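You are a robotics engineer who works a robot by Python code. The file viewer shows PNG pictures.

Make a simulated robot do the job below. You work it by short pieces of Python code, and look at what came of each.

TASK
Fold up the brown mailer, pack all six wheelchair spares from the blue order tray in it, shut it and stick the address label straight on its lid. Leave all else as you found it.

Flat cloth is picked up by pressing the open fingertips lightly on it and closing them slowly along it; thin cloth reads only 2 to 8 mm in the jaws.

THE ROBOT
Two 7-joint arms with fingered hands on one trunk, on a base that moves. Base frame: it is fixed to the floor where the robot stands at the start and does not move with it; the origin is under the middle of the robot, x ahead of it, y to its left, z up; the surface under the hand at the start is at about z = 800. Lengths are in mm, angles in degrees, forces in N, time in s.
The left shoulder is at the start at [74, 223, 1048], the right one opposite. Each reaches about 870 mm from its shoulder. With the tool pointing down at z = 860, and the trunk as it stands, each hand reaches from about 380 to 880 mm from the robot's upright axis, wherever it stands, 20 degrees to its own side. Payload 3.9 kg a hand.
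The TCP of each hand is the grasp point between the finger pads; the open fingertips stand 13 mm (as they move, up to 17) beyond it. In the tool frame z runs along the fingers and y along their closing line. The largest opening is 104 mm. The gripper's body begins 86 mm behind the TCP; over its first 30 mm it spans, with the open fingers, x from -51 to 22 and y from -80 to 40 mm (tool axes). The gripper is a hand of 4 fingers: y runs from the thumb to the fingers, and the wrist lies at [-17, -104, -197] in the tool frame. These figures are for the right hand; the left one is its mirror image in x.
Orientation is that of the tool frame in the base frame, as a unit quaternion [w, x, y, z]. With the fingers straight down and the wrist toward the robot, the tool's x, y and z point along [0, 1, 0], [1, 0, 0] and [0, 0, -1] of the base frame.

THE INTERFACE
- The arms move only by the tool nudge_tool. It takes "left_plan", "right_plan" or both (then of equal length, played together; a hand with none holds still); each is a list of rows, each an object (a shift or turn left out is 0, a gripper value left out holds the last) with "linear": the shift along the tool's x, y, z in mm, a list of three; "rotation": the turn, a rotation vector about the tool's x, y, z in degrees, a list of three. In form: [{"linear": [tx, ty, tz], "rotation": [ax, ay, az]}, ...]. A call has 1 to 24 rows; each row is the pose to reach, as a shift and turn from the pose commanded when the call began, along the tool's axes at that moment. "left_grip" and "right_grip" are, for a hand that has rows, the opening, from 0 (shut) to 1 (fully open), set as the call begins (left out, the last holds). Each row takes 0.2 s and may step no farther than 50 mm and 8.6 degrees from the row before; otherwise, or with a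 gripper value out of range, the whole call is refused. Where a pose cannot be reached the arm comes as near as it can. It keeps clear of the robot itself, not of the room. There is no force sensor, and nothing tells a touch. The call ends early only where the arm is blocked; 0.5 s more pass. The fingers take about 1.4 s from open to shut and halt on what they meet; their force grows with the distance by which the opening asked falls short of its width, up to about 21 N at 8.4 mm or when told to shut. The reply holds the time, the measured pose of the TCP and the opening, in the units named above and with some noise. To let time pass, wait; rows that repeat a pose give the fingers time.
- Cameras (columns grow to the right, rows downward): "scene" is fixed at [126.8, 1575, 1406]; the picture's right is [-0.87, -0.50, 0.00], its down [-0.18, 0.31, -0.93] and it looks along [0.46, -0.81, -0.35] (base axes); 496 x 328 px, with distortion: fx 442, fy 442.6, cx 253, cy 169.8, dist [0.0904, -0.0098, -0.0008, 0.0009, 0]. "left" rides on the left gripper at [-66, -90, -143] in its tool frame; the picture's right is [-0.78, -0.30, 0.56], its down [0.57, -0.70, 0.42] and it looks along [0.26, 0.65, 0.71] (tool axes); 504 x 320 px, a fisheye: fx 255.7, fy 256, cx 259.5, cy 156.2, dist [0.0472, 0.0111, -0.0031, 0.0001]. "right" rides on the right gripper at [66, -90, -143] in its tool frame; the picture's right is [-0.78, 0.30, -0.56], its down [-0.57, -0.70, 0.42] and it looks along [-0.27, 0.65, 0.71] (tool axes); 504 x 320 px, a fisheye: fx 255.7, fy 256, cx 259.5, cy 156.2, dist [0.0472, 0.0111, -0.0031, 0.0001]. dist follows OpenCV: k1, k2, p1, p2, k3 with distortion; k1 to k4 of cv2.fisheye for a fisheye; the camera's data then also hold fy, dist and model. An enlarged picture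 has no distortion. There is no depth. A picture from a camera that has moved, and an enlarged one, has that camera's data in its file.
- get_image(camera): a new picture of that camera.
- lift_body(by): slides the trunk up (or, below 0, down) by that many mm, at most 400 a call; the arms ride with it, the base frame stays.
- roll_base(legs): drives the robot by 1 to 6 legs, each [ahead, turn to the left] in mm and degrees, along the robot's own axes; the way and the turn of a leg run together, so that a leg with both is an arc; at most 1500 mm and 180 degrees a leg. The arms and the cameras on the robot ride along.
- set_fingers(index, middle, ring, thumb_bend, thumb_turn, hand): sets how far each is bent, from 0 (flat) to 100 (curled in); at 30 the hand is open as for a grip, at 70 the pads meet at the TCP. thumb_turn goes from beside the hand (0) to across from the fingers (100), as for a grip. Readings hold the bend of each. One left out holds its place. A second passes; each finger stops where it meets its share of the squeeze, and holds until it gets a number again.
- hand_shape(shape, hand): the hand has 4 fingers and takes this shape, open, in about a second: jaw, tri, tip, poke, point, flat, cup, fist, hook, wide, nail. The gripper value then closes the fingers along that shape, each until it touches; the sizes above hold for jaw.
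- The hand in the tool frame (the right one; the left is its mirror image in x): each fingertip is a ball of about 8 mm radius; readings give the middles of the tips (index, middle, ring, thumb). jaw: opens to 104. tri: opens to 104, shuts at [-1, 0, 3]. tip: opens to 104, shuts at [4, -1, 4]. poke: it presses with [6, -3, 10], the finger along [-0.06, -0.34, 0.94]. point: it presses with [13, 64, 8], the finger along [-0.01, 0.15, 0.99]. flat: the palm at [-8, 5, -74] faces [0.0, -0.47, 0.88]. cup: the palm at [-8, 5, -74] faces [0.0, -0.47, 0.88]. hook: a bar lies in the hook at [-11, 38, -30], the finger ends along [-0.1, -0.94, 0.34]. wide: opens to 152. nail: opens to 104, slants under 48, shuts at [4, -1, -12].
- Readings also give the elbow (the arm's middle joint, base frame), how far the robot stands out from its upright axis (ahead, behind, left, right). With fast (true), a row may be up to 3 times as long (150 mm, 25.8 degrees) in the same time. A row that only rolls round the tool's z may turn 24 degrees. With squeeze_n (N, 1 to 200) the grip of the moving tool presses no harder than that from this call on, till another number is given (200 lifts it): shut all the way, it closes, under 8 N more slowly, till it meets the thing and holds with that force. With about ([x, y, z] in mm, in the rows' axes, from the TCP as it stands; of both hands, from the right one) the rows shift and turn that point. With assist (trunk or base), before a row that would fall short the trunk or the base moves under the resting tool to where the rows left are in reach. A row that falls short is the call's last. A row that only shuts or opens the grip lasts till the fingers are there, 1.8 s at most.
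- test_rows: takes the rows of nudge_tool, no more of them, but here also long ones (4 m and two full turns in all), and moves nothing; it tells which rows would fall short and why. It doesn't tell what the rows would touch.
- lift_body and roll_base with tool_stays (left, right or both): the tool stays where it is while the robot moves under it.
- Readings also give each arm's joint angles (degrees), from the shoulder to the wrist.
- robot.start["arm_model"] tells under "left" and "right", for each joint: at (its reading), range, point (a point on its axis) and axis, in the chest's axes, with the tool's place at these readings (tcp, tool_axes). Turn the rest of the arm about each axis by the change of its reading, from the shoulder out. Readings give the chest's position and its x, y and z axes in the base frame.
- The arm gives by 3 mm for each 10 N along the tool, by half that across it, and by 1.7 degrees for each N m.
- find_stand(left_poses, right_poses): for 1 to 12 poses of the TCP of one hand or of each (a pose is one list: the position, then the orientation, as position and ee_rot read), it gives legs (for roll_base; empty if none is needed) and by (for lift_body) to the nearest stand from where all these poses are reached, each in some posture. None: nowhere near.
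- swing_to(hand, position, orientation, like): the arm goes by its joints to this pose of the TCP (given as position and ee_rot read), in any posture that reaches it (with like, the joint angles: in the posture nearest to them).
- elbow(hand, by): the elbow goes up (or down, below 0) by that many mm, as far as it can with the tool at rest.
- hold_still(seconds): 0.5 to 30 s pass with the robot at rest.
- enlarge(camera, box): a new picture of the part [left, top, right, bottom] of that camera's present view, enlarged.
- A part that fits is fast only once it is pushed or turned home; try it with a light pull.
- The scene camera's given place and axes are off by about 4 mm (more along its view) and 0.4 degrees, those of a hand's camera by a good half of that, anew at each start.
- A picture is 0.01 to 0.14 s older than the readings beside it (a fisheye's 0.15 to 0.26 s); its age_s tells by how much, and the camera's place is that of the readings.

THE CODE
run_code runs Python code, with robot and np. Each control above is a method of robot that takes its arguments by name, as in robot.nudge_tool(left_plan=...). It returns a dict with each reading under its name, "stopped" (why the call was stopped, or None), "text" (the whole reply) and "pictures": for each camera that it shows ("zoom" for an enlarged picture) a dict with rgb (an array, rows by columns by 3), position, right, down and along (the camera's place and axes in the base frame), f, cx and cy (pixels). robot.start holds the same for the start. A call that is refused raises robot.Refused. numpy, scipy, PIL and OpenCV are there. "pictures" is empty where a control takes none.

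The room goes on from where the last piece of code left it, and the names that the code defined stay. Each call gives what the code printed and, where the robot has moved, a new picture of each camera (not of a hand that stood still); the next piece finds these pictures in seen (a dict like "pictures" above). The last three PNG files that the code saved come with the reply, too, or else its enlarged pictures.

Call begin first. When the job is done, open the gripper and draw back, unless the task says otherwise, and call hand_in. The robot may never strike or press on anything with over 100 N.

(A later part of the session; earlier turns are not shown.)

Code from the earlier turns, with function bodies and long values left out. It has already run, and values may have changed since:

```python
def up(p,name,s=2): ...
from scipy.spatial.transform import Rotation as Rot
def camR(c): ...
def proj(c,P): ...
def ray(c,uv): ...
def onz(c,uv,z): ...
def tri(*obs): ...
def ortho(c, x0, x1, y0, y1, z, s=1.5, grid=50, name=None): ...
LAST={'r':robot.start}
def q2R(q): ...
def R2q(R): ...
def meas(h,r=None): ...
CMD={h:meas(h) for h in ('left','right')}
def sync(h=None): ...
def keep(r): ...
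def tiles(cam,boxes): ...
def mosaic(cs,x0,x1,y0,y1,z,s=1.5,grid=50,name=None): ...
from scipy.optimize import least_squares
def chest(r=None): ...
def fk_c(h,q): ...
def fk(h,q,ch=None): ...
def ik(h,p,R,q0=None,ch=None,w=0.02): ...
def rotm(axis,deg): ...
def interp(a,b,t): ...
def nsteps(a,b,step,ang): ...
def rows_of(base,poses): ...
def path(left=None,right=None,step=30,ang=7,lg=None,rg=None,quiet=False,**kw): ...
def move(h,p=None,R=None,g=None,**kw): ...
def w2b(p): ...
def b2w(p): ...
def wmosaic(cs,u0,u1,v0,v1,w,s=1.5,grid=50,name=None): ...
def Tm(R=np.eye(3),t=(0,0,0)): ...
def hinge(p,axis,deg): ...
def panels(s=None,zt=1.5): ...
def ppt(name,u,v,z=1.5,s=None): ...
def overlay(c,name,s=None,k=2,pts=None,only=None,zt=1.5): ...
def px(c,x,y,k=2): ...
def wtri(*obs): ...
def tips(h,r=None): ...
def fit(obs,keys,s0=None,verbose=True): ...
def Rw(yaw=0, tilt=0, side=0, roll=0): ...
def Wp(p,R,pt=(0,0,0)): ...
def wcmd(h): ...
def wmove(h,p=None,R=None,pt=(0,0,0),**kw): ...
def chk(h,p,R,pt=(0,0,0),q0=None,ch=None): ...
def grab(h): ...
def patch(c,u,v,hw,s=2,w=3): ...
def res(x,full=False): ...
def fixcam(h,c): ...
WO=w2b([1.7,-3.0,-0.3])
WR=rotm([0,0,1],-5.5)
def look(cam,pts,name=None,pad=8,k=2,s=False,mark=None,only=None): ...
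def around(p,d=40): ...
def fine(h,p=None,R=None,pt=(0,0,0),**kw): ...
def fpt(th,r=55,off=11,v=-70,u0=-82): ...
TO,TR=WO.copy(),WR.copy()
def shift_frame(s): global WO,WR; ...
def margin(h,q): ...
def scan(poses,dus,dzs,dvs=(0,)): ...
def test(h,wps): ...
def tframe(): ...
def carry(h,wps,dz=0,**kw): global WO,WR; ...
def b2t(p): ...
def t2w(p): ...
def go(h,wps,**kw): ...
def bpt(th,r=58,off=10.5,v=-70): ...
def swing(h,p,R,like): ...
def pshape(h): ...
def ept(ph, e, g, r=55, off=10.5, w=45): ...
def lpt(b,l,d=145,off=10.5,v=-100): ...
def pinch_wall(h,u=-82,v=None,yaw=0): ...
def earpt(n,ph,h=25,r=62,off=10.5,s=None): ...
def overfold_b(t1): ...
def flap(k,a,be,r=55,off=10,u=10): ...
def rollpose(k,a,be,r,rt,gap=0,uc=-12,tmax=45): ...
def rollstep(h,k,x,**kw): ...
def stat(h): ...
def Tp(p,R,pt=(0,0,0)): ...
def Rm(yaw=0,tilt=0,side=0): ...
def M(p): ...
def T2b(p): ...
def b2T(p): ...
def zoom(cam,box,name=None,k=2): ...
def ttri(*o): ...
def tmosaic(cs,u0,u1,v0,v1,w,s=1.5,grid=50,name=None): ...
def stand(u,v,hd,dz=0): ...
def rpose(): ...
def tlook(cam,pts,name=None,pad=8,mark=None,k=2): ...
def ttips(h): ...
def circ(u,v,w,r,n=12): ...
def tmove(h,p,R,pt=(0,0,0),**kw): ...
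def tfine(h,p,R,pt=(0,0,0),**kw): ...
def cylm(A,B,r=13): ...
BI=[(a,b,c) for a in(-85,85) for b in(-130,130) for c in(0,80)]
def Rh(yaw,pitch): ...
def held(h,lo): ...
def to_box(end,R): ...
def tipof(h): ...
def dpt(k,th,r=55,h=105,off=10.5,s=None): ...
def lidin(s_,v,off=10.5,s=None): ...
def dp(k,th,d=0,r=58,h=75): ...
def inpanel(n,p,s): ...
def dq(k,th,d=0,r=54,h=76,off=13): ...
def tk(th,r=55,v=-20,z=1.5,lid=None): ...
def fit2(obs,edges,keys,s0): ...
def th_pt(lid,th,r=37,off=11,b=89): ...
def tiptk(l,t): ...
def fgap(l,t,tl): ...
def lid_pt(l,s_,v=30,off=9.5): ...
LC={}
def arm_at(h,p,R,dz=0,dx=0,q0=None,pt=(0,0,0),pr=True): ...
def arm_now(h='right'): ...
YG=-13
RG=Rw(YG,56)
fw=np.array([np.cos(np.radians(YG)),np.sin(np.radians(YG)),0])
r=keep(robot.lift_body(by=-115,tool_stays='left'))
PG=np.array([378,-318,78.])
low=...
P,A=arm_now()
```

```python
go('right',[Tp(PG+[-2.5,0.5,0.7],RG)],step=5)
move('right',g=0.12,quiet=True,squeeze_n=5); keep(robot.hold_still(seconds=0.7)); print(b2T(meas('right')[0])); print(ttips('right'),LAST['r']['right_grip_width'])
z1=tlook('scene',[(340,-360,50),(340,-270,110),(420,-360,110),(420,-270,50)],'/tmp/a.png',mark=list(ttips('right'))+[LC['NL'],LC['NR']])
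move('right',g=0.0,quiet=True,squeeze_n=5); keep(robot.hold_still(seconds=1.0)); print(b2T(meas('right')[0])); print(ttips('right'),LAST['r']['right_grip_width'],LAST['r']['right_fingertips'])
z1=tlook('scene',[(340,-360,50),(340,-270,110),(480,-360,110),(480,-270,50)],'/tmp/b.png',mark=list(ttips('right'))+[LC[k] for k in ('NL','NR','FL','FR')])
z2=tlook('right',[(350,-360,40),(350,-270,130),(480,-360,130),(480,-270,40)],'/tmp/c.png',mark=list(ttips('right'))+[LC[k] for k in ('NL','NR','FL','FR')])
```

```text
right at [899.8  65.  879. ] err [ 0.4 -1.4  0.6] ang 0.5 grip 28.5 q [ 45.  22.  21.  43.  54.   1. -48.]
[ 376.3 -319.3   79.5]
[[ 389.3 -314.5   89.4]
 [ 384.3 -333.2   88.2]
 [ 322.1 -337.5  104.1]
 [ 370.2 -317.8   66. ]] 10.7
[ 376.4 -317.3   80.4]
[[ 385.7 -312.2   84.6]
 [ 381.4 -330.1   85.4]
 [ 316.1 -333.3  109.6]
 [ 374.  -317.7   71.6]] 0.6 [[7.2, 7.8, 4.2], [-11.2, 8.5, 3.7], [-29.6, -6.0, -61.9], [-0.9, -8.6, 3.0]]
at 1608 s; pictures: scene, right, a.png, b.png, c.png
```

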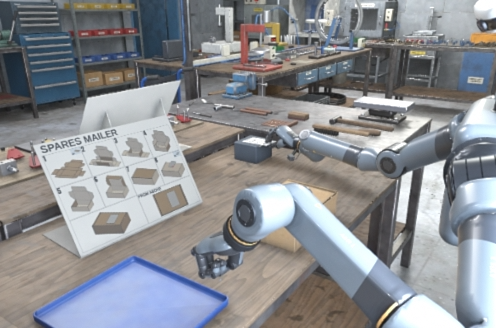

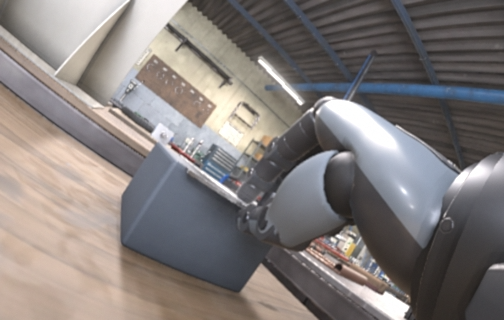

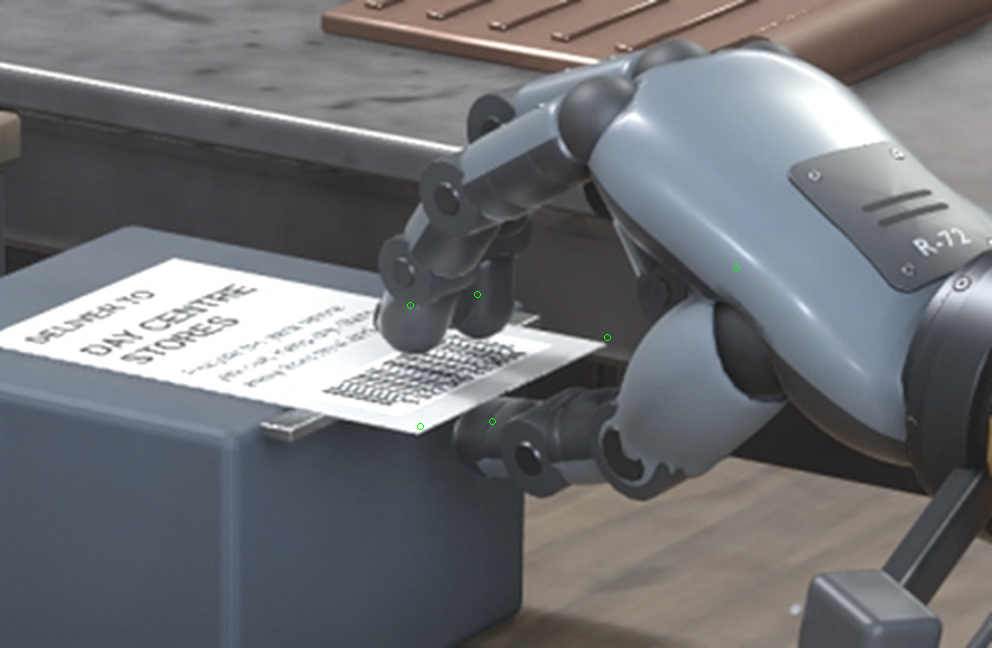

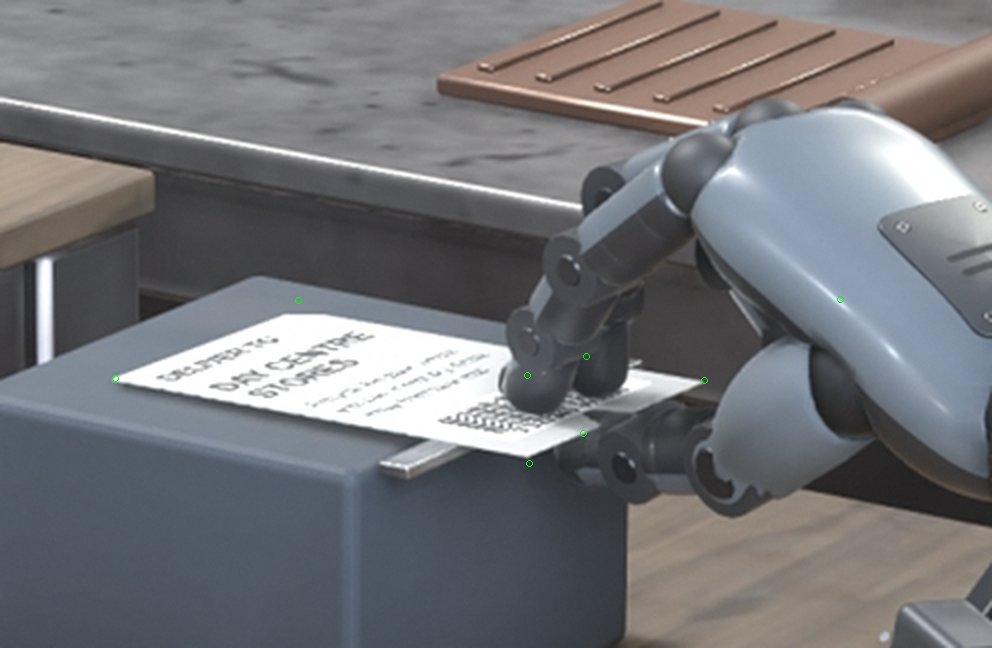

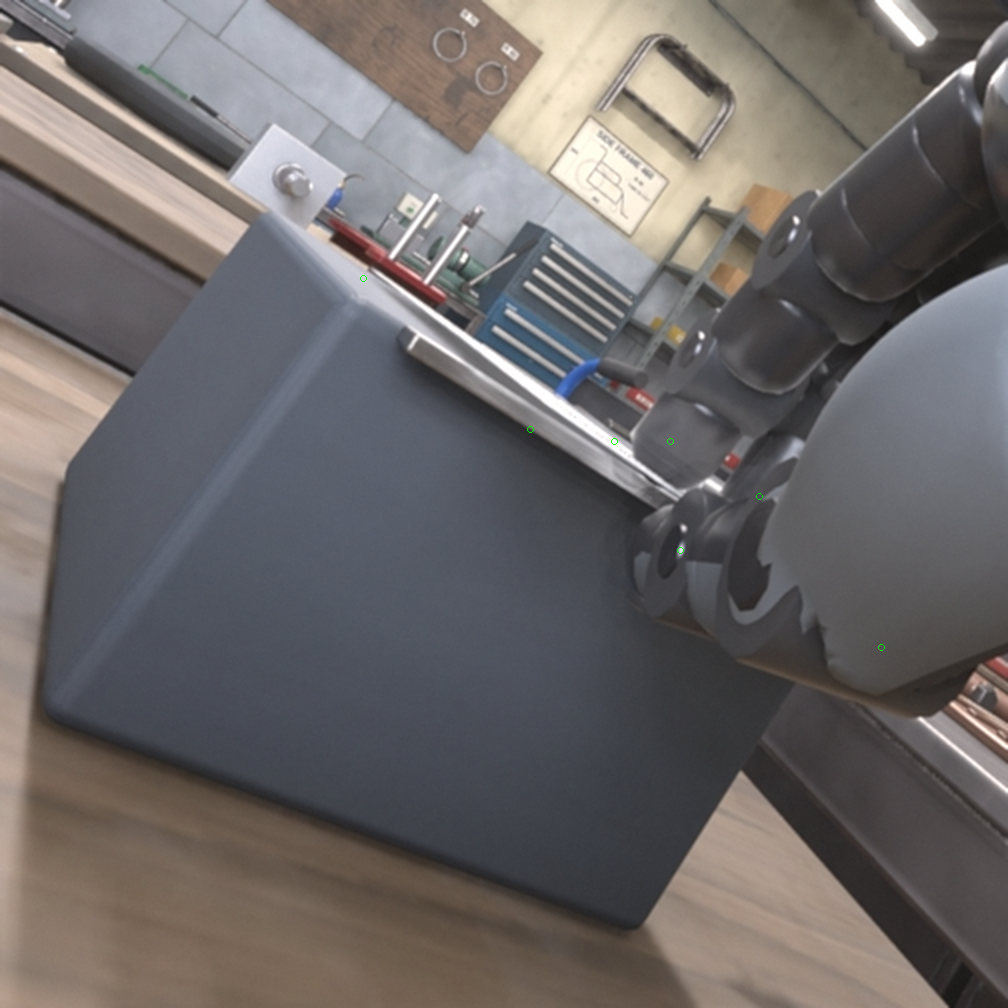

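```python
p0=b2T(CMD['right'][0])
go('right',[Tp(p0+[0,0,15],RG)],step=2.5)
print(ttips('right'),LAST['r']['right_grip_width'],LAST['r']['right_fingertips'])
z1=tlook('scene',[(340,-360,50),(340,-270,130),(480,-360,130),(480,-270,50)],'/tmp/b.png',mark=list(ttips('right'))+[LC[k] for k in ('NL','NR','FL','FR')])
z2=tlook('right',[(350,-360,40),(350,-270,130),(480,-360,130),(480,-270,40)],'/tmp/c.png',mark=list(ttips('right'))+[LC[k] for k in ('NL','NR','FL','FR')])
```

```text
right at [900.1  64.8 892.4] err [ 0.7 -1.6 -1. ] ang 0.6 grip 0.4 q [ 46.  19.  29.  47.  46.  -3. -49.]
[[ 385.7 -313.9   96.9]
 [ 381.3 -331.2   97.4]
 [ 316.2 -335.   122.1]
 [ 375.  -319.2   84.8]] 0.4 [[7.2, 7.8, 4.2], [-10.7, 8.1, 3.7], [-29.6, -6.0, -61.9], [-0.5, -7.3, 3.3]]
at 1609 s; pictures: scene, right, b.png, c.png
```

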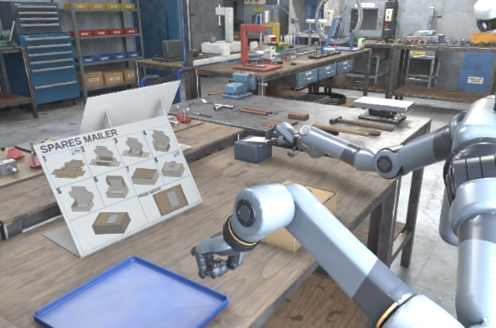

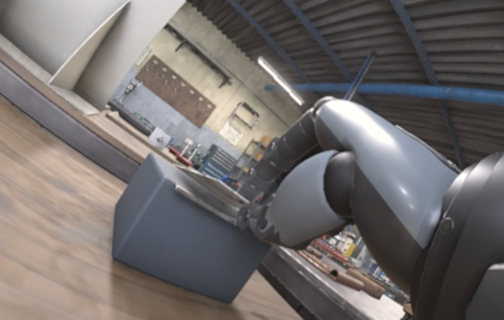

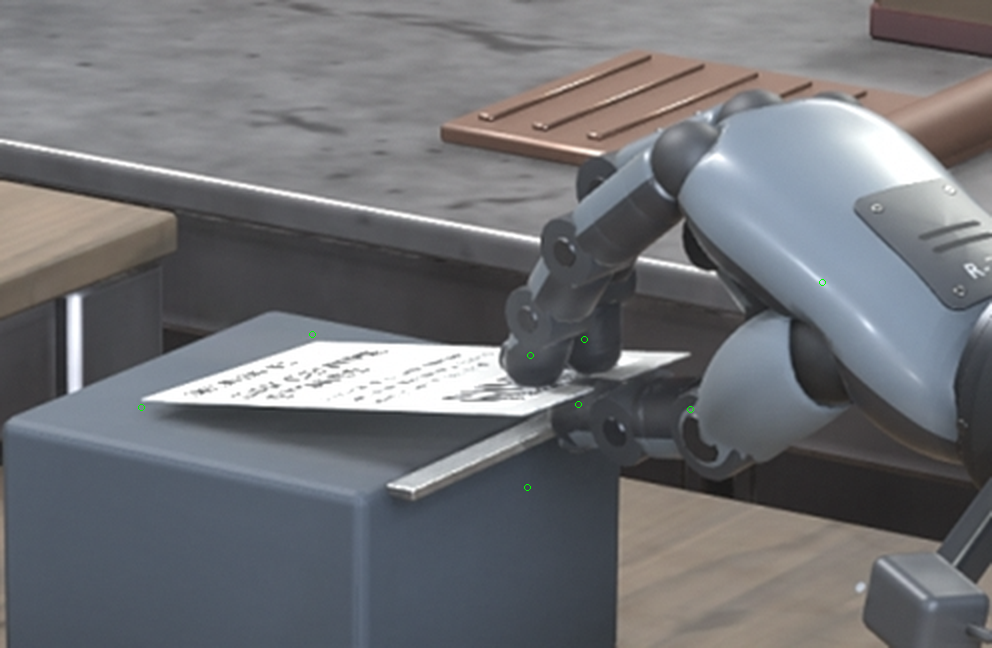

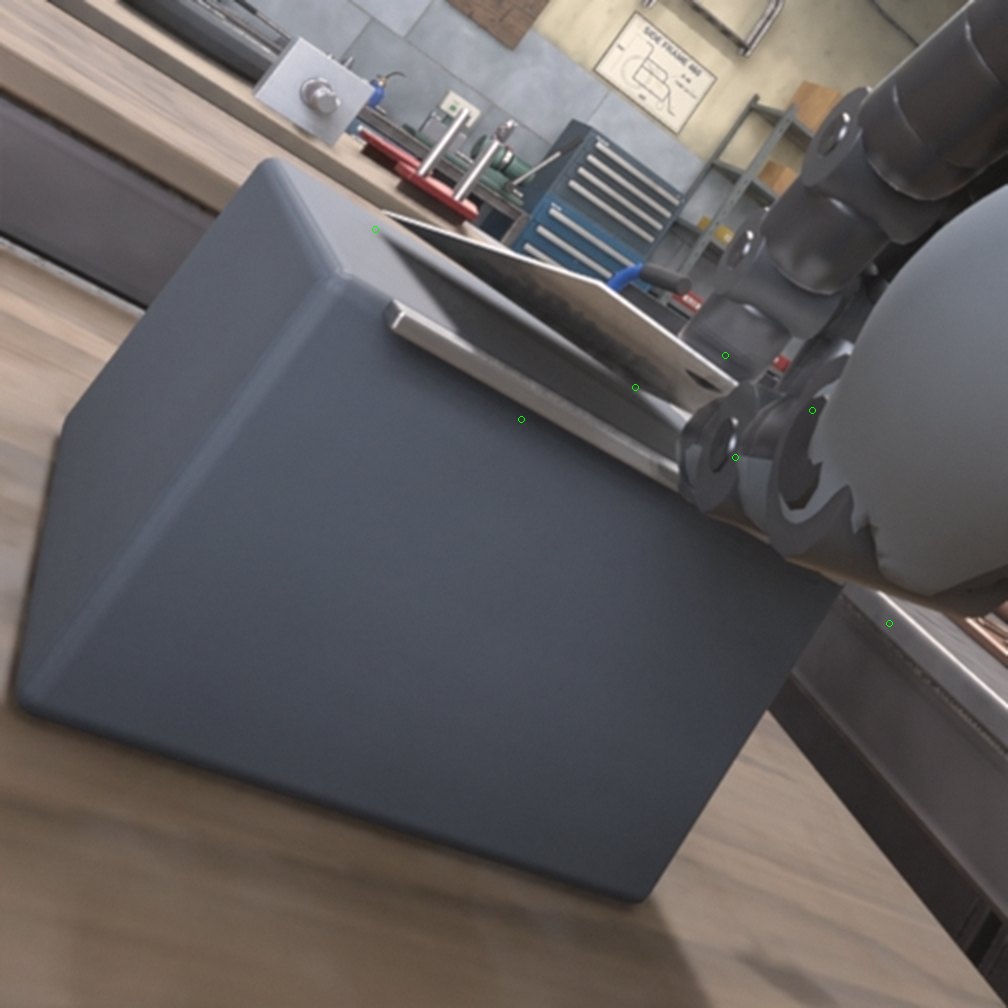

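```python
go('right',[Tp(p0+[0,0,35],Rw(YG,61))],step=2.5)
arm_now()
print(ttips('right'),LAST['r']['right_grip_width'],LAST['r']['right_fingertips'])
z1=tlook('scene',[(340,-360,50),(340,-270,150),(480,-360,150),(480,-270,50)],'/tmp/b.png',mark=list(ttips('right'))+[LC[k] for k in ('NL','NR','FL','FR')])
z2=tlook('right',[(350,-360,60),(350,-270,150),(480,-360,150),(480,-270,60)],'/tmp/c.png',mark=list(ttips('right'))+[LC[k] for k in ('NL','NR','FL','FR')])
```

```text
right at [900.2  64.5 913.1] err [ 0.8 -1.9 -0.3] ang 0.6 grip 0.5 q [ 43.  23.  17.  48.  55.   4. -46.]
q [ 43.  23.  17.  48.  55.   4. -46.] chest w 322 elbow [-177. -172.  156.] j6 [ 155. -283.  116.] ax6 [-0.1 -0.7 -0.7] j7 [ 207. -296.  124.] ax7 [ 1.  -0.2  0.1]
[[ 383.2 -314.7  118.1]
 [ 379.8 -331.3  118.4]
 [ 314.3 -335.4  139.1]
 [ 375.2 -319.1  106.3]] 0.5 [[6.1, 6.7, 2.5], [-10.9, 7.3, 2.8], [-30.1, -4.7, -62.2], [-0.1, -6.9, 2.2]]
at 1611 s; pictures: scene, right, b.png, c.png
```

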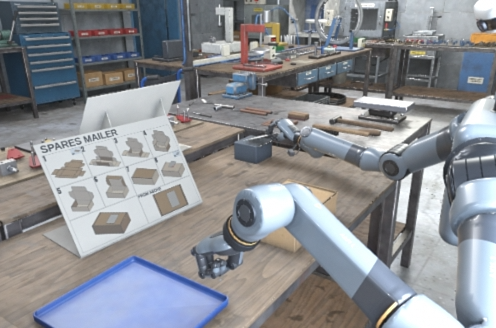

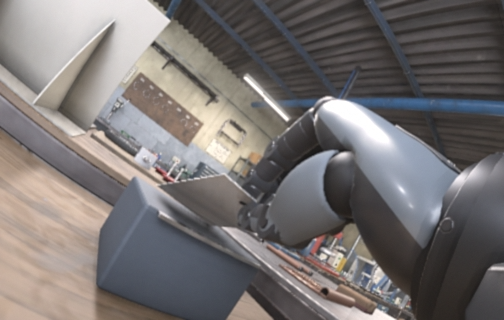

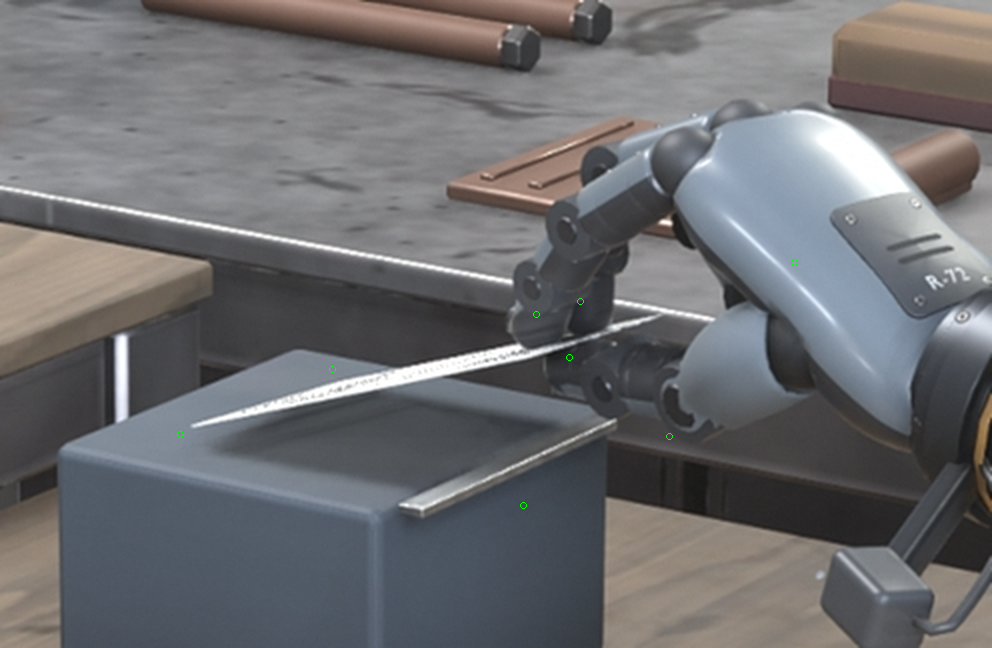

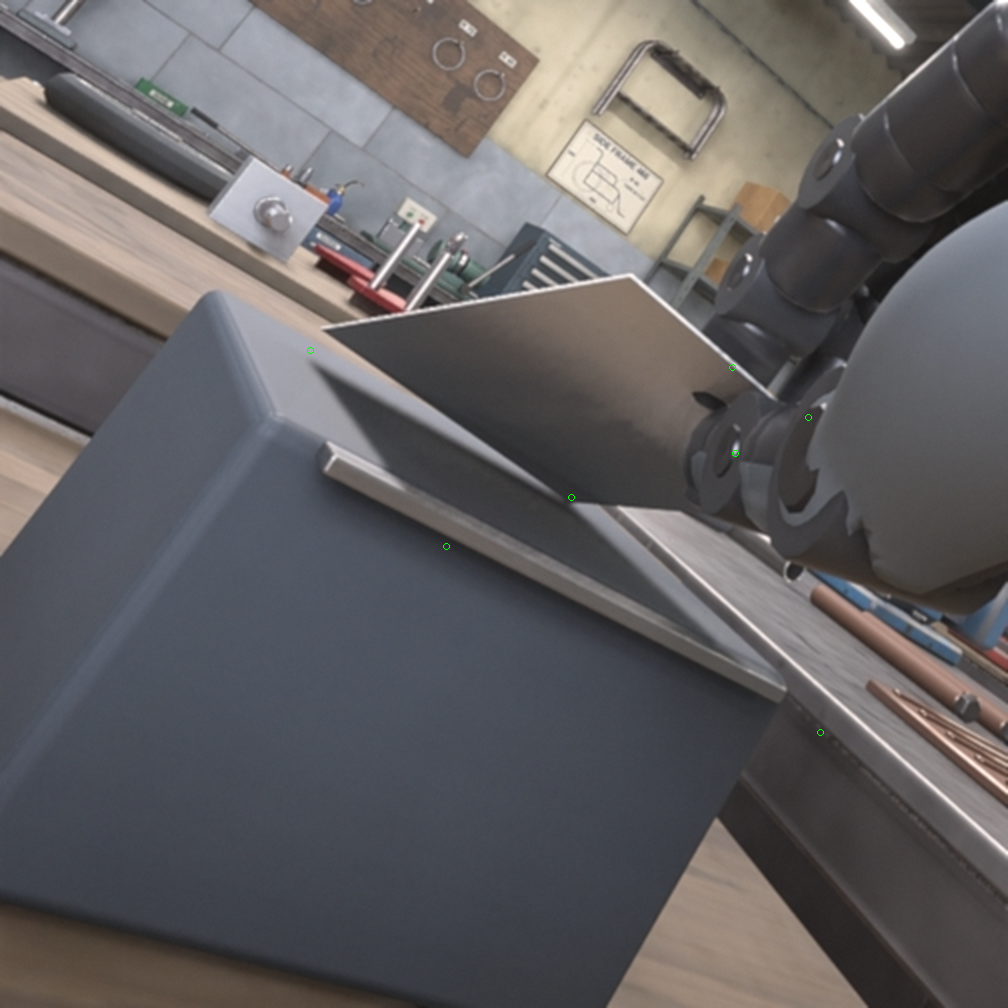

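```python
go('right',[Tp(p0+[-3,0,50],Rw(YG,66)),Tp(p0+[-10,0,75],Rw(YG,70))],step=3)
keep(robot.hold_still(seconds=1.0))
arm_now()
print(ttips('right'),LAST['r']['right_grip_width'],LAST['r']['right_fingertips'])
z1=tlook('scene',[(330,-360,70),(330,-270,190),(480,-360,190),(480,-270,70)],'/tmp/b.png',mark=list(ttips('right')))
z2=tlook('right',[(340,-360,100),(340,-270,190),(480,-360,190),(480,-270,100)],'/tmp/c.png',mark=list(ttips('right')))
```

```text
right at [889.2  66.4 953.2] err [-0.2 -1.  -0.2] ang 0.4 grip 0.0 q [ 38.  29.   5.  55.  64.  14. -42.]
q [ 38.  29.   5.  55.  64.  14. -42.] chest w 322 elbow [-193. -202.  149.] j6 [ 148. -285.  122.] ax6 [ 0.  -0.8 -0.6] j7 [ 199. -297.  138.] ax7 [ 0.9 -0.2  0.3]
[[ 373.1 -312.7  158.6]
 [ 367.8 -329.8  157.8]
 [ 300.  -334.   169.8]
 [ 365.7 -319.1  145.5]] 0.0 [[7.3, 7.1, 4.0], [-10.5, 5.9, 3.1], [-30.1, -4.7, -62.2], [-0.6, -7.2, 3.1]]
at 1616 s; pictures: scene, right, b.png, c.png
```

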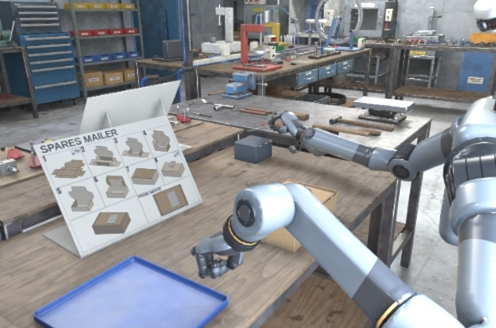

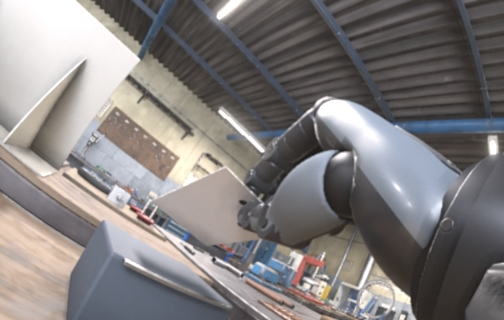

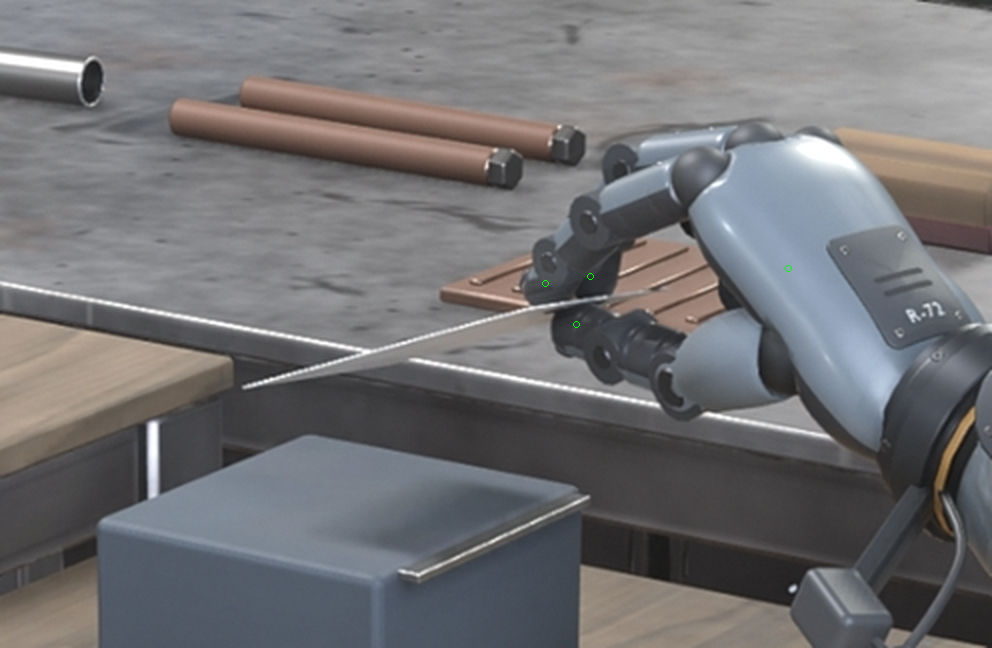

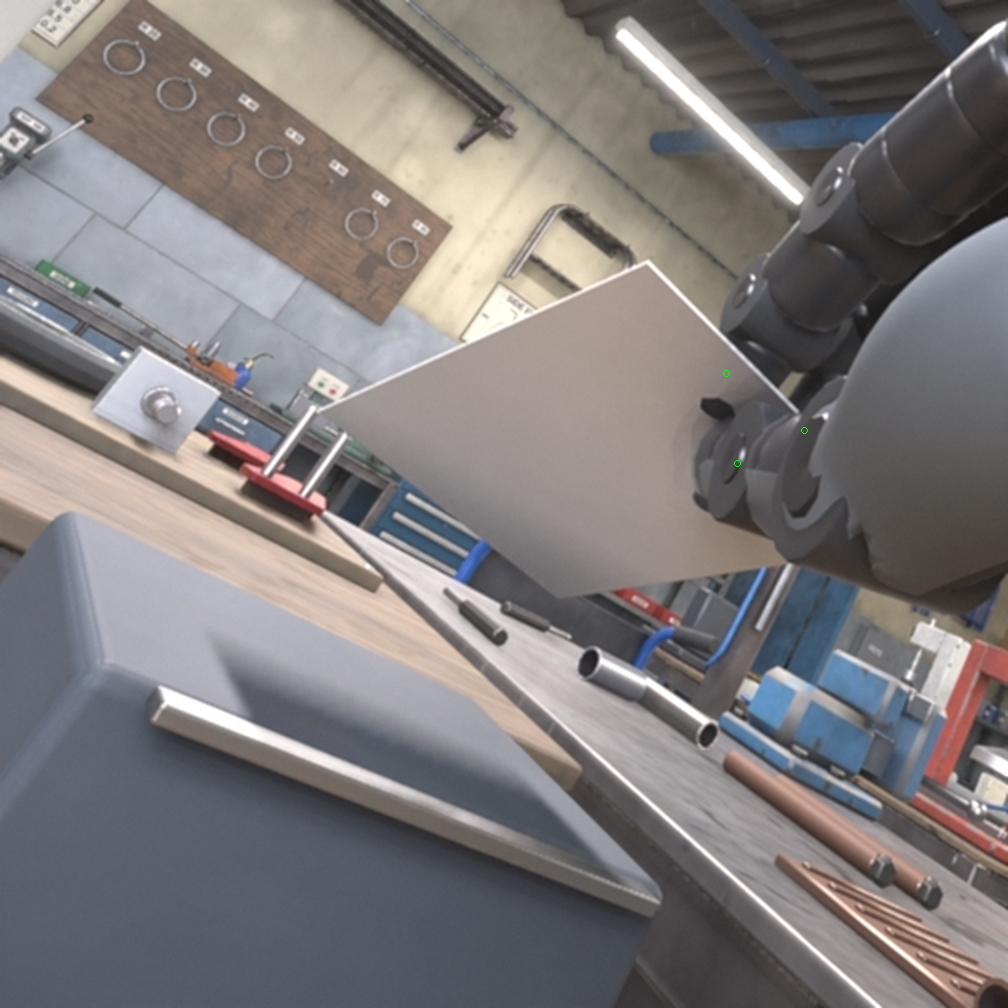

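```python
LL={'NL':np.array([-57,37.65,0]),'NR':np.array([-57,-37.65,0]),'FL':np.array([57,37.65,0]),'FR':np.array([57,-37.65,0])}
def lfit(obs,x0):
    # obs: list of (cam,name,X,Y) in 2x pixel; x: table pos + rotvec
    def f(x):
        R=Rot.from_rotvec(x[3:]).as_matrix(); e=[]
        for c,n,X,Y in obs:
            P=T2b(x[:3]+R@LL[n]); uv=proj(c,np.array([P]))[0]; d=np.linalg.norm(P-np.array(c['position']))/c['f']
            e+=list((uv-np.array([X/2-.5,Y/2-.5]))*d)
        return np.array(e)
    s=least_squares(f,x0); R=Rot.from_rotvec(s.x[3:]).as_matrix()
    print('centre',s.x[:3].round(1),'yaw,pitch,roll',Rot.from_matrix(R).as_euler('ZYX',degrees=True).round(1),'res',f(s.x).round(1))
    return s.x[:3],R
def tmeas(h):
    p,R=meas(h); return b2T(p),TR.T@R
x0=np.r_[405,-318,140,0,0.35,0]
lp,lR=lfit([(z2,'NL',648,262),(z2,'FL',318,410),(z2,'FR',562,598)],x0)
hp,hR=tmeas('right'); print('in tool',(hR.T@(lp-hp)).round(1),(hR.T@lR).round(3))
lp,lR=lfit([(z2,'NL',648,262),(z2,'FL',318,410),(z2,'FR',562,598),(z1,'FL',243,387),(z1,'NR',660,289)],x0)
print('in tool',(hR.T@(lp-hp)).round(1),(hR.T@lR).round(3))
for n in LL: print(n,(lp+lR@LL[n]).round(1),(hR.T@(lp+lR@LL[n]-hp)).round(1),(proj(z1,np.array([T2b(lp+lR@LL[n])]))*2).round())
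for t in ttips('right'): print((lR.T@(t-lp)).round(1))
```

```text
centre [ 405.9 -317.4  135.3] yaw,pitch,roll [-0.4 20.8  7.2] res [-0. -0. -0.  0.  0.  0.]
in tool [10.1 -3.7 43. ] [[ 0.2  1.  -0. ]
 [-0.   0.   1. ]
 [ 1.  -0.2  0. ]]
centre [ 410.9 -319.   135.2] yaw,pitch,roll [-0.4 21.4  7.4] res [-1.3  0.4 -0.1  0.7 -1.4  0.1 -0.5 -1.3  2.3 -1.3]
in tool [ 9.8 -2.  48. ] [[ 0.2  1.  -0. ]
 [-0.   0.1  1. ]
 [ 1.  -0.2  0. ]]
NL [ 359.9 -281.3  160.5] [ 34.9   2.  -15.4] [[525. 305.]]
NR [ 355.8 -355.9  151.4] [-38.7  -1.9  -0.1] [[666. 284.]]
FL [ 466.  -282.   118.9] [58.3 -2.2 96.1] [[240. 382.]]
FR [ 462.  -356.7  109.8] [-15.3  -6.1 111.4] [[385. 359.]]
[-43.8   7.    7.1]
[-48.3 -10.3   6.7]
[-115.8  -16.7   -6.1]
[-45.9  -1.3  -6.8]
at 1616 s; pictures: none, as the robot has not moved
```

```python
LT_p=np.array([10.,-3,45]); LT_R=hR.T@lR
print(LT_R.round(3))
c0,C0=chest()
print('box in table',b2T(WO), np.degrees(np.arctan2((TR.T@WR)[1,0],(TR.T@WR)[0,0])))
def place_pose(pitch,gap=0,du=0,dv=0,yaw=0,roll=0,wl=80):
    # hand pose in the box frame, far edge of label at (57+du,-20+dv,wl+gap)
    Rl=rotm([0,0,1],yaw)@rotm([0,1,0],pitch)@rotm([1,0,0],roll)
    pl=np.array([57+du,-20+dv,wl+gap])-Rl@np.array([57,0,0])
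    Rh_=Rl@LT_R.T; return pl-Rh_@LT_p,Rh_
p,R=place_pose(18); print(p,R.round(2))
pT=b2T(w2b(p)); RT=TR.T@WR@R
for dz in (0,60,120):
    for dx in (0,-80):
        for q0 in ([0,30,0,110,60,60,-40],[-10,40,-30,110,-90,-60,90]):
            arm_at('right',pT,RT,dz,dx,q0=q0)
```

```text
[[ 0.2  1.  -0. ]
 [-0.   0.1  1. ]
 [ 1.  -0.2  0. ]]
box in table [ 29.  100.3   0. ] 0.1999999999999987
[-40.7 -20.5 113.1] [[ 0.2  0.3  0.9]
 [ 1.   0.1 -0.2]
 [-0.1  1.  -0.3]]
dz 0 dx 0 q [ -22.    7.  -45.  129.   67.   45. -100.] err 0.0 0.0 elbow [-504. -123.   46.] j6 [-229.   97.   65.] ax6 [ 0.4  0.  -0.9] j7 [-178.   90.   86.] ax7 [ 0.9 -0.1  0.4]
dz 0 dx 0 q [  -4.   23.  -49.  109. -103.  -66.   95.] err 0.0 0.0 elbow [-407. -195.   47.] j6 [-229.   97.   65.] ax6 [-0.3  0.3  0.9] j7 [-178.   90.   86.] ax7 [ 0.9 -0.1  0.4]
dz 0 dx -80 q [  -9.    2.  -36.  119.   76.   41. -103.] err 0.0 0.0 elbow [-517. -104.   33.] j6 [-229.   97.   65.] ax6 [ 0.4  0.1 -0.9] j7 [-178.   90.   86.] ax7 [ 0.9 -0.1  0.4]
dz 0 dx -80 q [  6.  19. -44.  98. -98. -62.  98.] err 0.0 0.0 elbow [-431. -179.   46.] j6 [-229.   97.   65.] ax6 [-0.3  0.3  0.9] j7 [-178.   90.   86.] ax7 [ 0.9 -0.1  0.4]
dz 60 dx 0 q [-22.   6. -44. 118.  58.  49. -87.] err 0.0 0.0 elbow [-505. -118.  106.] j6 [-229.   97.   65.] ax6 [ 0.3 -0.2 -0.9] j7 [-178.   90.   86.] ax7 [ 0.9 -0.1  0.4]
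dz 60 dx 0 q [  -4.   23.  -50.   99. -107.  -70.  105.] err 0.0 0.0 elbow [-405. -194.  107.] j6 [-229.   97.   65.] ax6 [-0.3  0.4  0.9] j7 [-178.   90.   86.] ax7 [ 0.9 -0.1  0.4]
dz 60 dx -80 q [-11.  -0. -36. 108.  62.  44. -88.] err 0.0 0.0 elbow [-524.  -94.   94.] j6 [-229.   97.   65.] ax6 [ 0.3 -0.2 -0.9] j7 [-178.   90.   86.] ax7 [ 0.9 -0.1  0.4]
dz 60 dx -80 q [   6.   19.  -46.   88. -102.  -65.  108.] err 0.0 0.0 elbow [-431. -177.  106.] j6 [-229.   97.   65.] ax6 [-0.3  0.5  0.8] j7 [-178.   90.   86.] ax7 [ 0.9 -0.1  0.4]
dz 120 dx 0 q [-20.   6. -44. 106.  53.  55. -77.] err 0.0 0.0 elbow [-493. -114.  162.] j6 [-229.   97.   65.] ax6 [ 0.3 -0.4 -0.9] j7 [-178.   90.   86.] ax7 [ 0.9 -0.1  0.4]
dz 120 dx 0 q [  -2.   21.  -52.   87. -110.  -74.  114.] err 0.0 0.0 elbow [-400. -183.  164.] j6 [-229.   97.   65.] ax6 [-0.2  0.6  0.8] j7 [-178.   90.   86.] ax7 [ 0.9 -0.1  0.4]
dz 120 dx -80 q [ -8.   0. -36.  96.  56.  51. -76.] err 0.0 0.0 elbow [-511.  -94.  153.] j6 [-229.   97.   65.] ax6 [ 0.3 -0.4 -0.9] j7 [-178.   90.   86.] ax7 [ 0.9 -0.1  0.4]
dz 120 dx -80 q [   8.   17.  -48.   76. -106.  -70.  117.] err 0.0 0.0 elbow [-426. -165.  164.] j6 [-229.   97.   65.] ax6 [-0.2  0.6  0.8] j7 [-178.   90.   86.] ax7 [ 0.9 -0.1  0.4]
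at 1616 s; pictures: none, as the robot has not moved
```

```python
r=keep(robot.lift_body(by=115)); print(r['stopped']); sync('right'); sync('left')
arm_now(); print(tmeas('right')[0],tmeas('left')[0],LAST['r']['right_fingertips'])
p,R=place_pose(18)
wps=[Tp((250,-200,250),Rw(-13,70)),Tp((100,-50,220),Rw(-13,70)),Wp(p+[0,0,60],R),Wp(p,R),Wp(p+[-50,0,0],R)]
test('right',wps)
z2=tlook('right',[tmeas('right')[0]+d for d in ([-30,-45,-50],[-30,45,40],[110,-45,40],[110,45,-50])],'/tmp/c.png',mark=[tmeas('right')[0]+tmeas('right')[1]@(LT_p+LT_R@LL[n]) for n in LL])
```

```text
None
q [ 38.  29.   6.  55.  62.  13. -42.] chest w 437 elbow [-193. -198.  263.] j6 [ 147. -284.  238.] ax6 [ 0.  -0.8 -0.6] j7 [ 199. -296.  254.] ax7 [ 0.9 -0.2  0.3]
[ 366.4 -318.9  269.1] [-88.8 560.2 224.8] [[7.0, 5.8, 3.5], [-10.5, 5.9, 3.1], [-30.1, -4.7, -62.2], [-0.6, -7.2, 3.1]]
every row is in reach
right fingertips at the last pose, as now bent (base frame): [[509.0, 509.0, 915.0], [503.0, 492.0, 917.0], [435.0, 492.0, 925.0], [503.0, 502.0, 904.0]]
at 1618 s; pictures: scene, right, left, c.png
```

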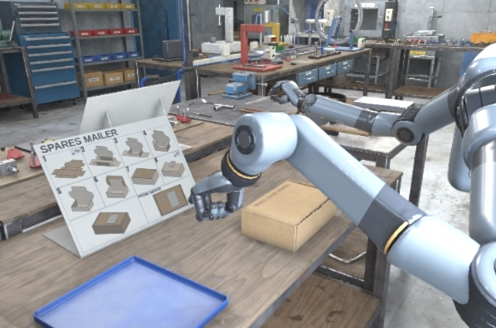

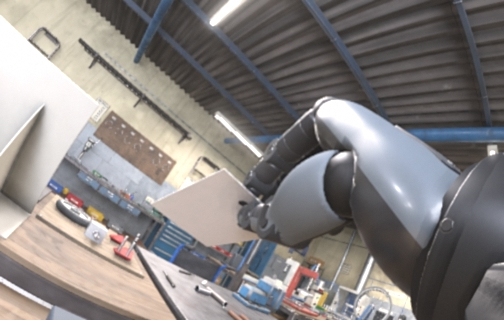

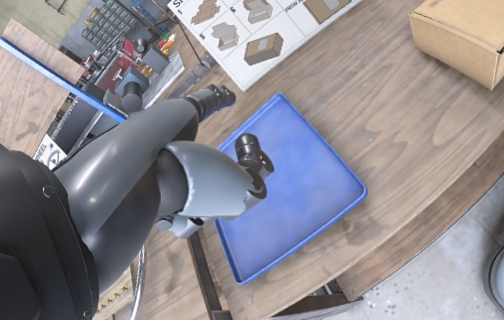

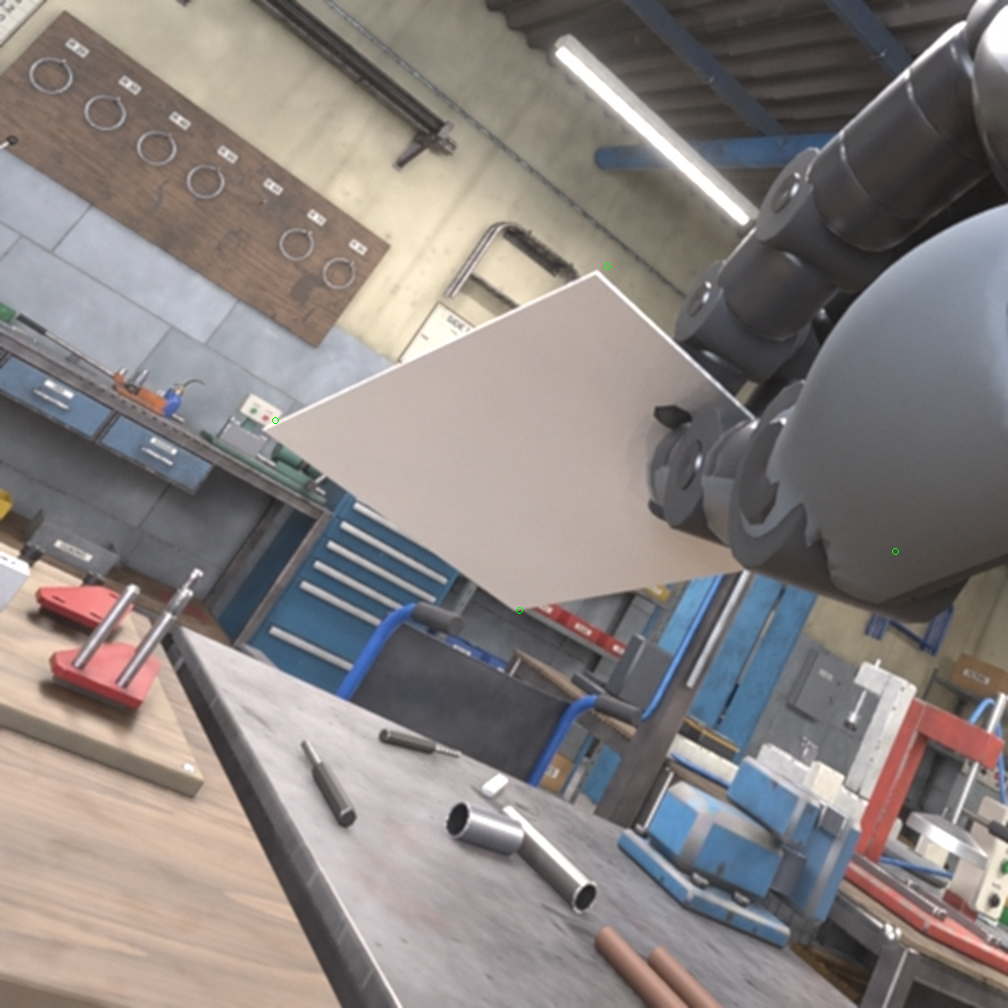

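```python
keep(robot.hand_shape(shape='poke',hand='left')); keep(robot.hold_still(seconds=1.0)); print(LAST['r']['left_fingertips'],LAST['r']['left_bend'])
c0,C0=chest()
for yaw in (-50,-70,-90):
    for tilt in (0,15):
        print(yaw,tilt); arm_at('left',(79,80,90),Rw(yaw,tilt),0,0,pt=tipof('left'))
```

```text
[[-6.1, -13.3, -3.9], [10.7, -3.3, -44.5], [30.5, -7.5, -53.8], [-16.6, 0.1, -34.4]] [75.0, 93.0, 95.0, 100.0, 85.0]
-50 0
dz 0 dx 0 q [ 38.   7. -40.  83.  33. -68.  -4.] err 0.0 0.0 elbow [-251.  354.  221.] j6 [ 38. 165. 283.] ax6 [-0.7 -0.7  0. ] j7 [ 59. 139. 239.] ax7 [-0.4  0.5  0.8]
-50 15
dz 0 dx 0 q [ 28.   8. -37.  91.  32. -55. -10.] err 0.0 0.0 elbow [-293.  369.  192.] j6 [  8. 200. 252.] ax6 [-0.7 -0.7  0.1] j7 [ 36. 167. 219.] ax7 [-0.5  0.6  0.6]
-70 0
dz 0 dx 0 q [ 43.   6. -37.  77.  49. -71. -28.] err 0.0 0.0 elbow [-231.  350.  239.] j6 [ 69. 174. 283.] ax6 [-0.7 -0.7  0.3] j7 [ 81. 142. 239.] ax7 [-0.2  0.6  0.8]
-70 15
dz 0 dx 0 q [ 34.   9. -32.  84.  56. -62. -37.] err 0.0 0.0 elbow [-262.  369.  213.] j6 [ 53. 217. 252.] ax6 [-0.6 -0.6  0.5] j7 [ 68. 177. 219.] ax7 [-0.3  0.7  0.6]
-90 0
dz 0 dx 0 q [ 49.   3. -33.  67.  60. -79. -51.] err 0.0 0.0 elbow [-211.  331.  262.] j6 [102. 171. 283.] ax6 [-0.6 -0.6  0.5] j7 [102. 138. 239.] ax7 [-0.   0.6  0.8]
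-90 15
dz 0 dx 0 q [ 43.   4. -25.  69.  68. -76. -61.] err 0.0 0.0 elbow [-228.  341.  242.] j6 [102. 218. 252.] ax6 [-0.5 -0.5  0.7] j7 [102. 175. 219.] ax7 [-0.   0.8  0.6]
at 1620 s; pictures: scene, left
```

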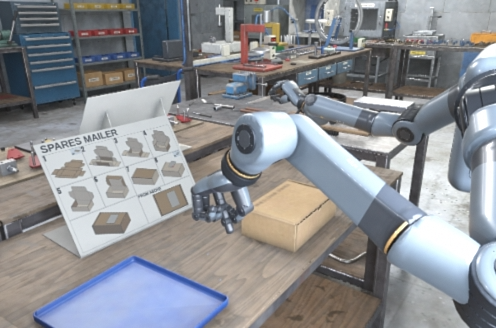

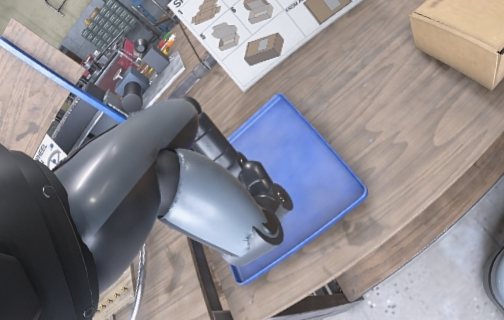

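```python
keep(robot.set_fingers(index=55,middle=100,ring=100,thumb_bend=100,hand='left')); keep(robot.hold_still(seconds=1.0)); print(LAST['r']['left_fingertips'],LAST['r']['left_bend'])
RL=Rw(-70,0); TL=tipof('left')
sync('left')
go('left',[Tp((0,380,225),Rw(-35,0)),Wp((50,20,170),RL,TL)])
arm_now('left')
print(BI)
lidpts=[(u,v,82) for u in (-84,84) for v in (-130,130)]
zl=look('left',lidpts,'/tmp/a.png',mark=lidpts+[(u,v,80) for u in (-57,57) for v in (17.6,-57.6)])
zs=look('scene',lidpts+[(u,v,0) for u in (-84,84) for v in (-130,130)],'/tmp/b.png',mark=lidpts)
```

```text
[[-9.3, 19.2, 3.1], [10.9, -6.8, -56.4], [29.9, -9.6, -61.2], [-18.9, 29.6, -30.3]] [62.0, 100.0, 100.0, 99.0, 85.0]
left at [649.4 553.  973.1] err [-0.9  1.3  0.3] ang 0.4 grip 20.8 q [ 50.  30. -43.  95.  69. -72. -18.]
q [ 50.  30. -43.  95.  69. -72. -18.] chest w 437 elbow [-212.  457.  298.] j6 [ 61. 247. 371.] ax6 [-0.8 -0.6  0.2] j7 [ 72. 216. 327.] ax7 [-0.2  0.6  0.8]
[(-85, -130, 0), (-85, -130, 80), (-85, 130, 0), (-85, 130, 80), (85, -130, 0), (85, -130, 80), (85, 130, 0), (85, 130, 80)]
at 1626 s; pictures: scene, left, a.png, b.png
```

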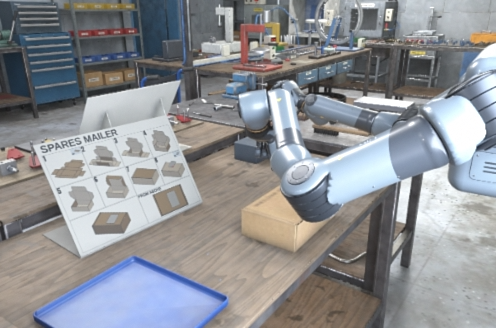

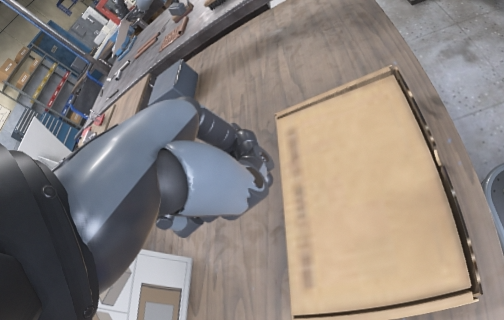

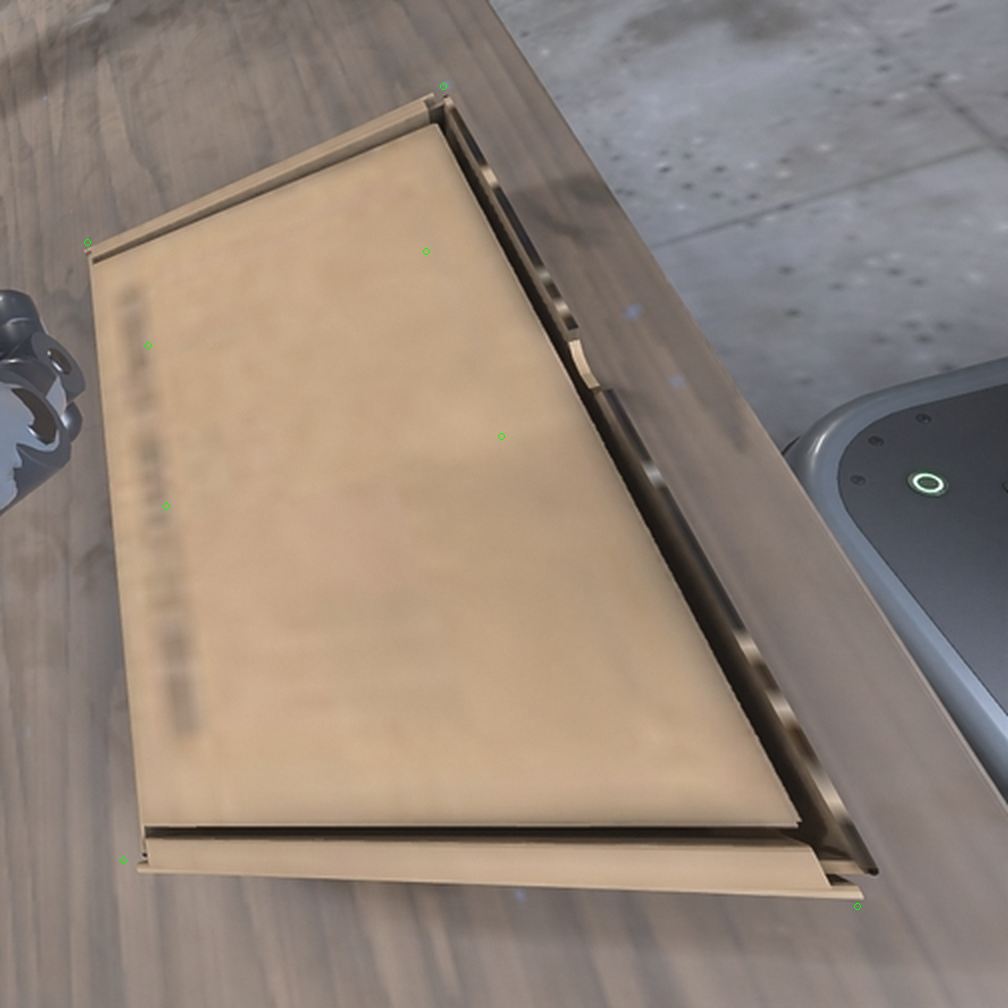

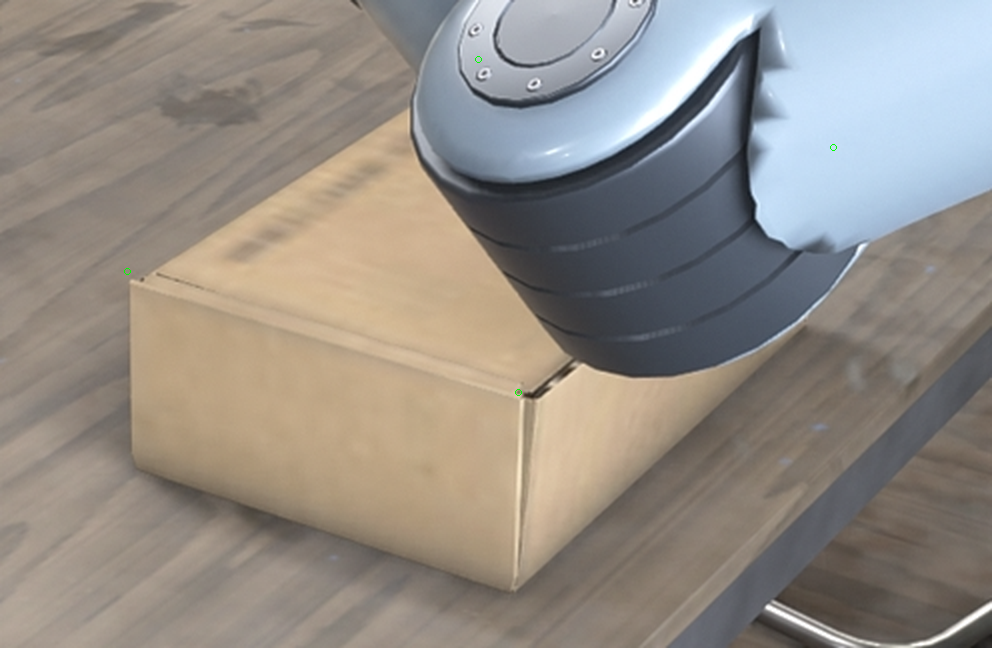

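```python
zl1=zl
zb=zoom('left',[120,235,210,320],'/tmp/c.png')
go('left',[Wp((75,-60,200),RL,TL)])
zl2=look('left',lidpts,'/tmp/a.png',mark=lidpts)
for n,(X,Y) in dict(FL=(145,826),NL=(800,824),NR=(437,124),FR=(93,264)).items():
    print(n,[b2w(onz(zl1,px(zl1,X,Y)[1],w2b(np.array([0,0,w]))[2])).round(1) for w in (76,80)])
```

```text
left at [ 666.7  469.8 1001.5] err [-1.1  0.  -1.3] ang 0.4 grip 20.8 q [ 61.  19. -46.  82.  68. -71. -15.]
FL [array([ 78.4, 121. ,  76. ]), array([ 76.5, 120.7,  80. ])]
NL [array([-82.5, 116.6,  76. ]), array([-81.8, 116.4,  80. ])]
NR [array([ -77.4, -118.2,   76. ]), array([ -76.8, -114.5,   80. ])]
FR [array([  84.5, -120. ,   76. ]), array([  82.4, -116.3,   80. ])]
at 1628 s; pictures: scene, left, c.png, a.png
```

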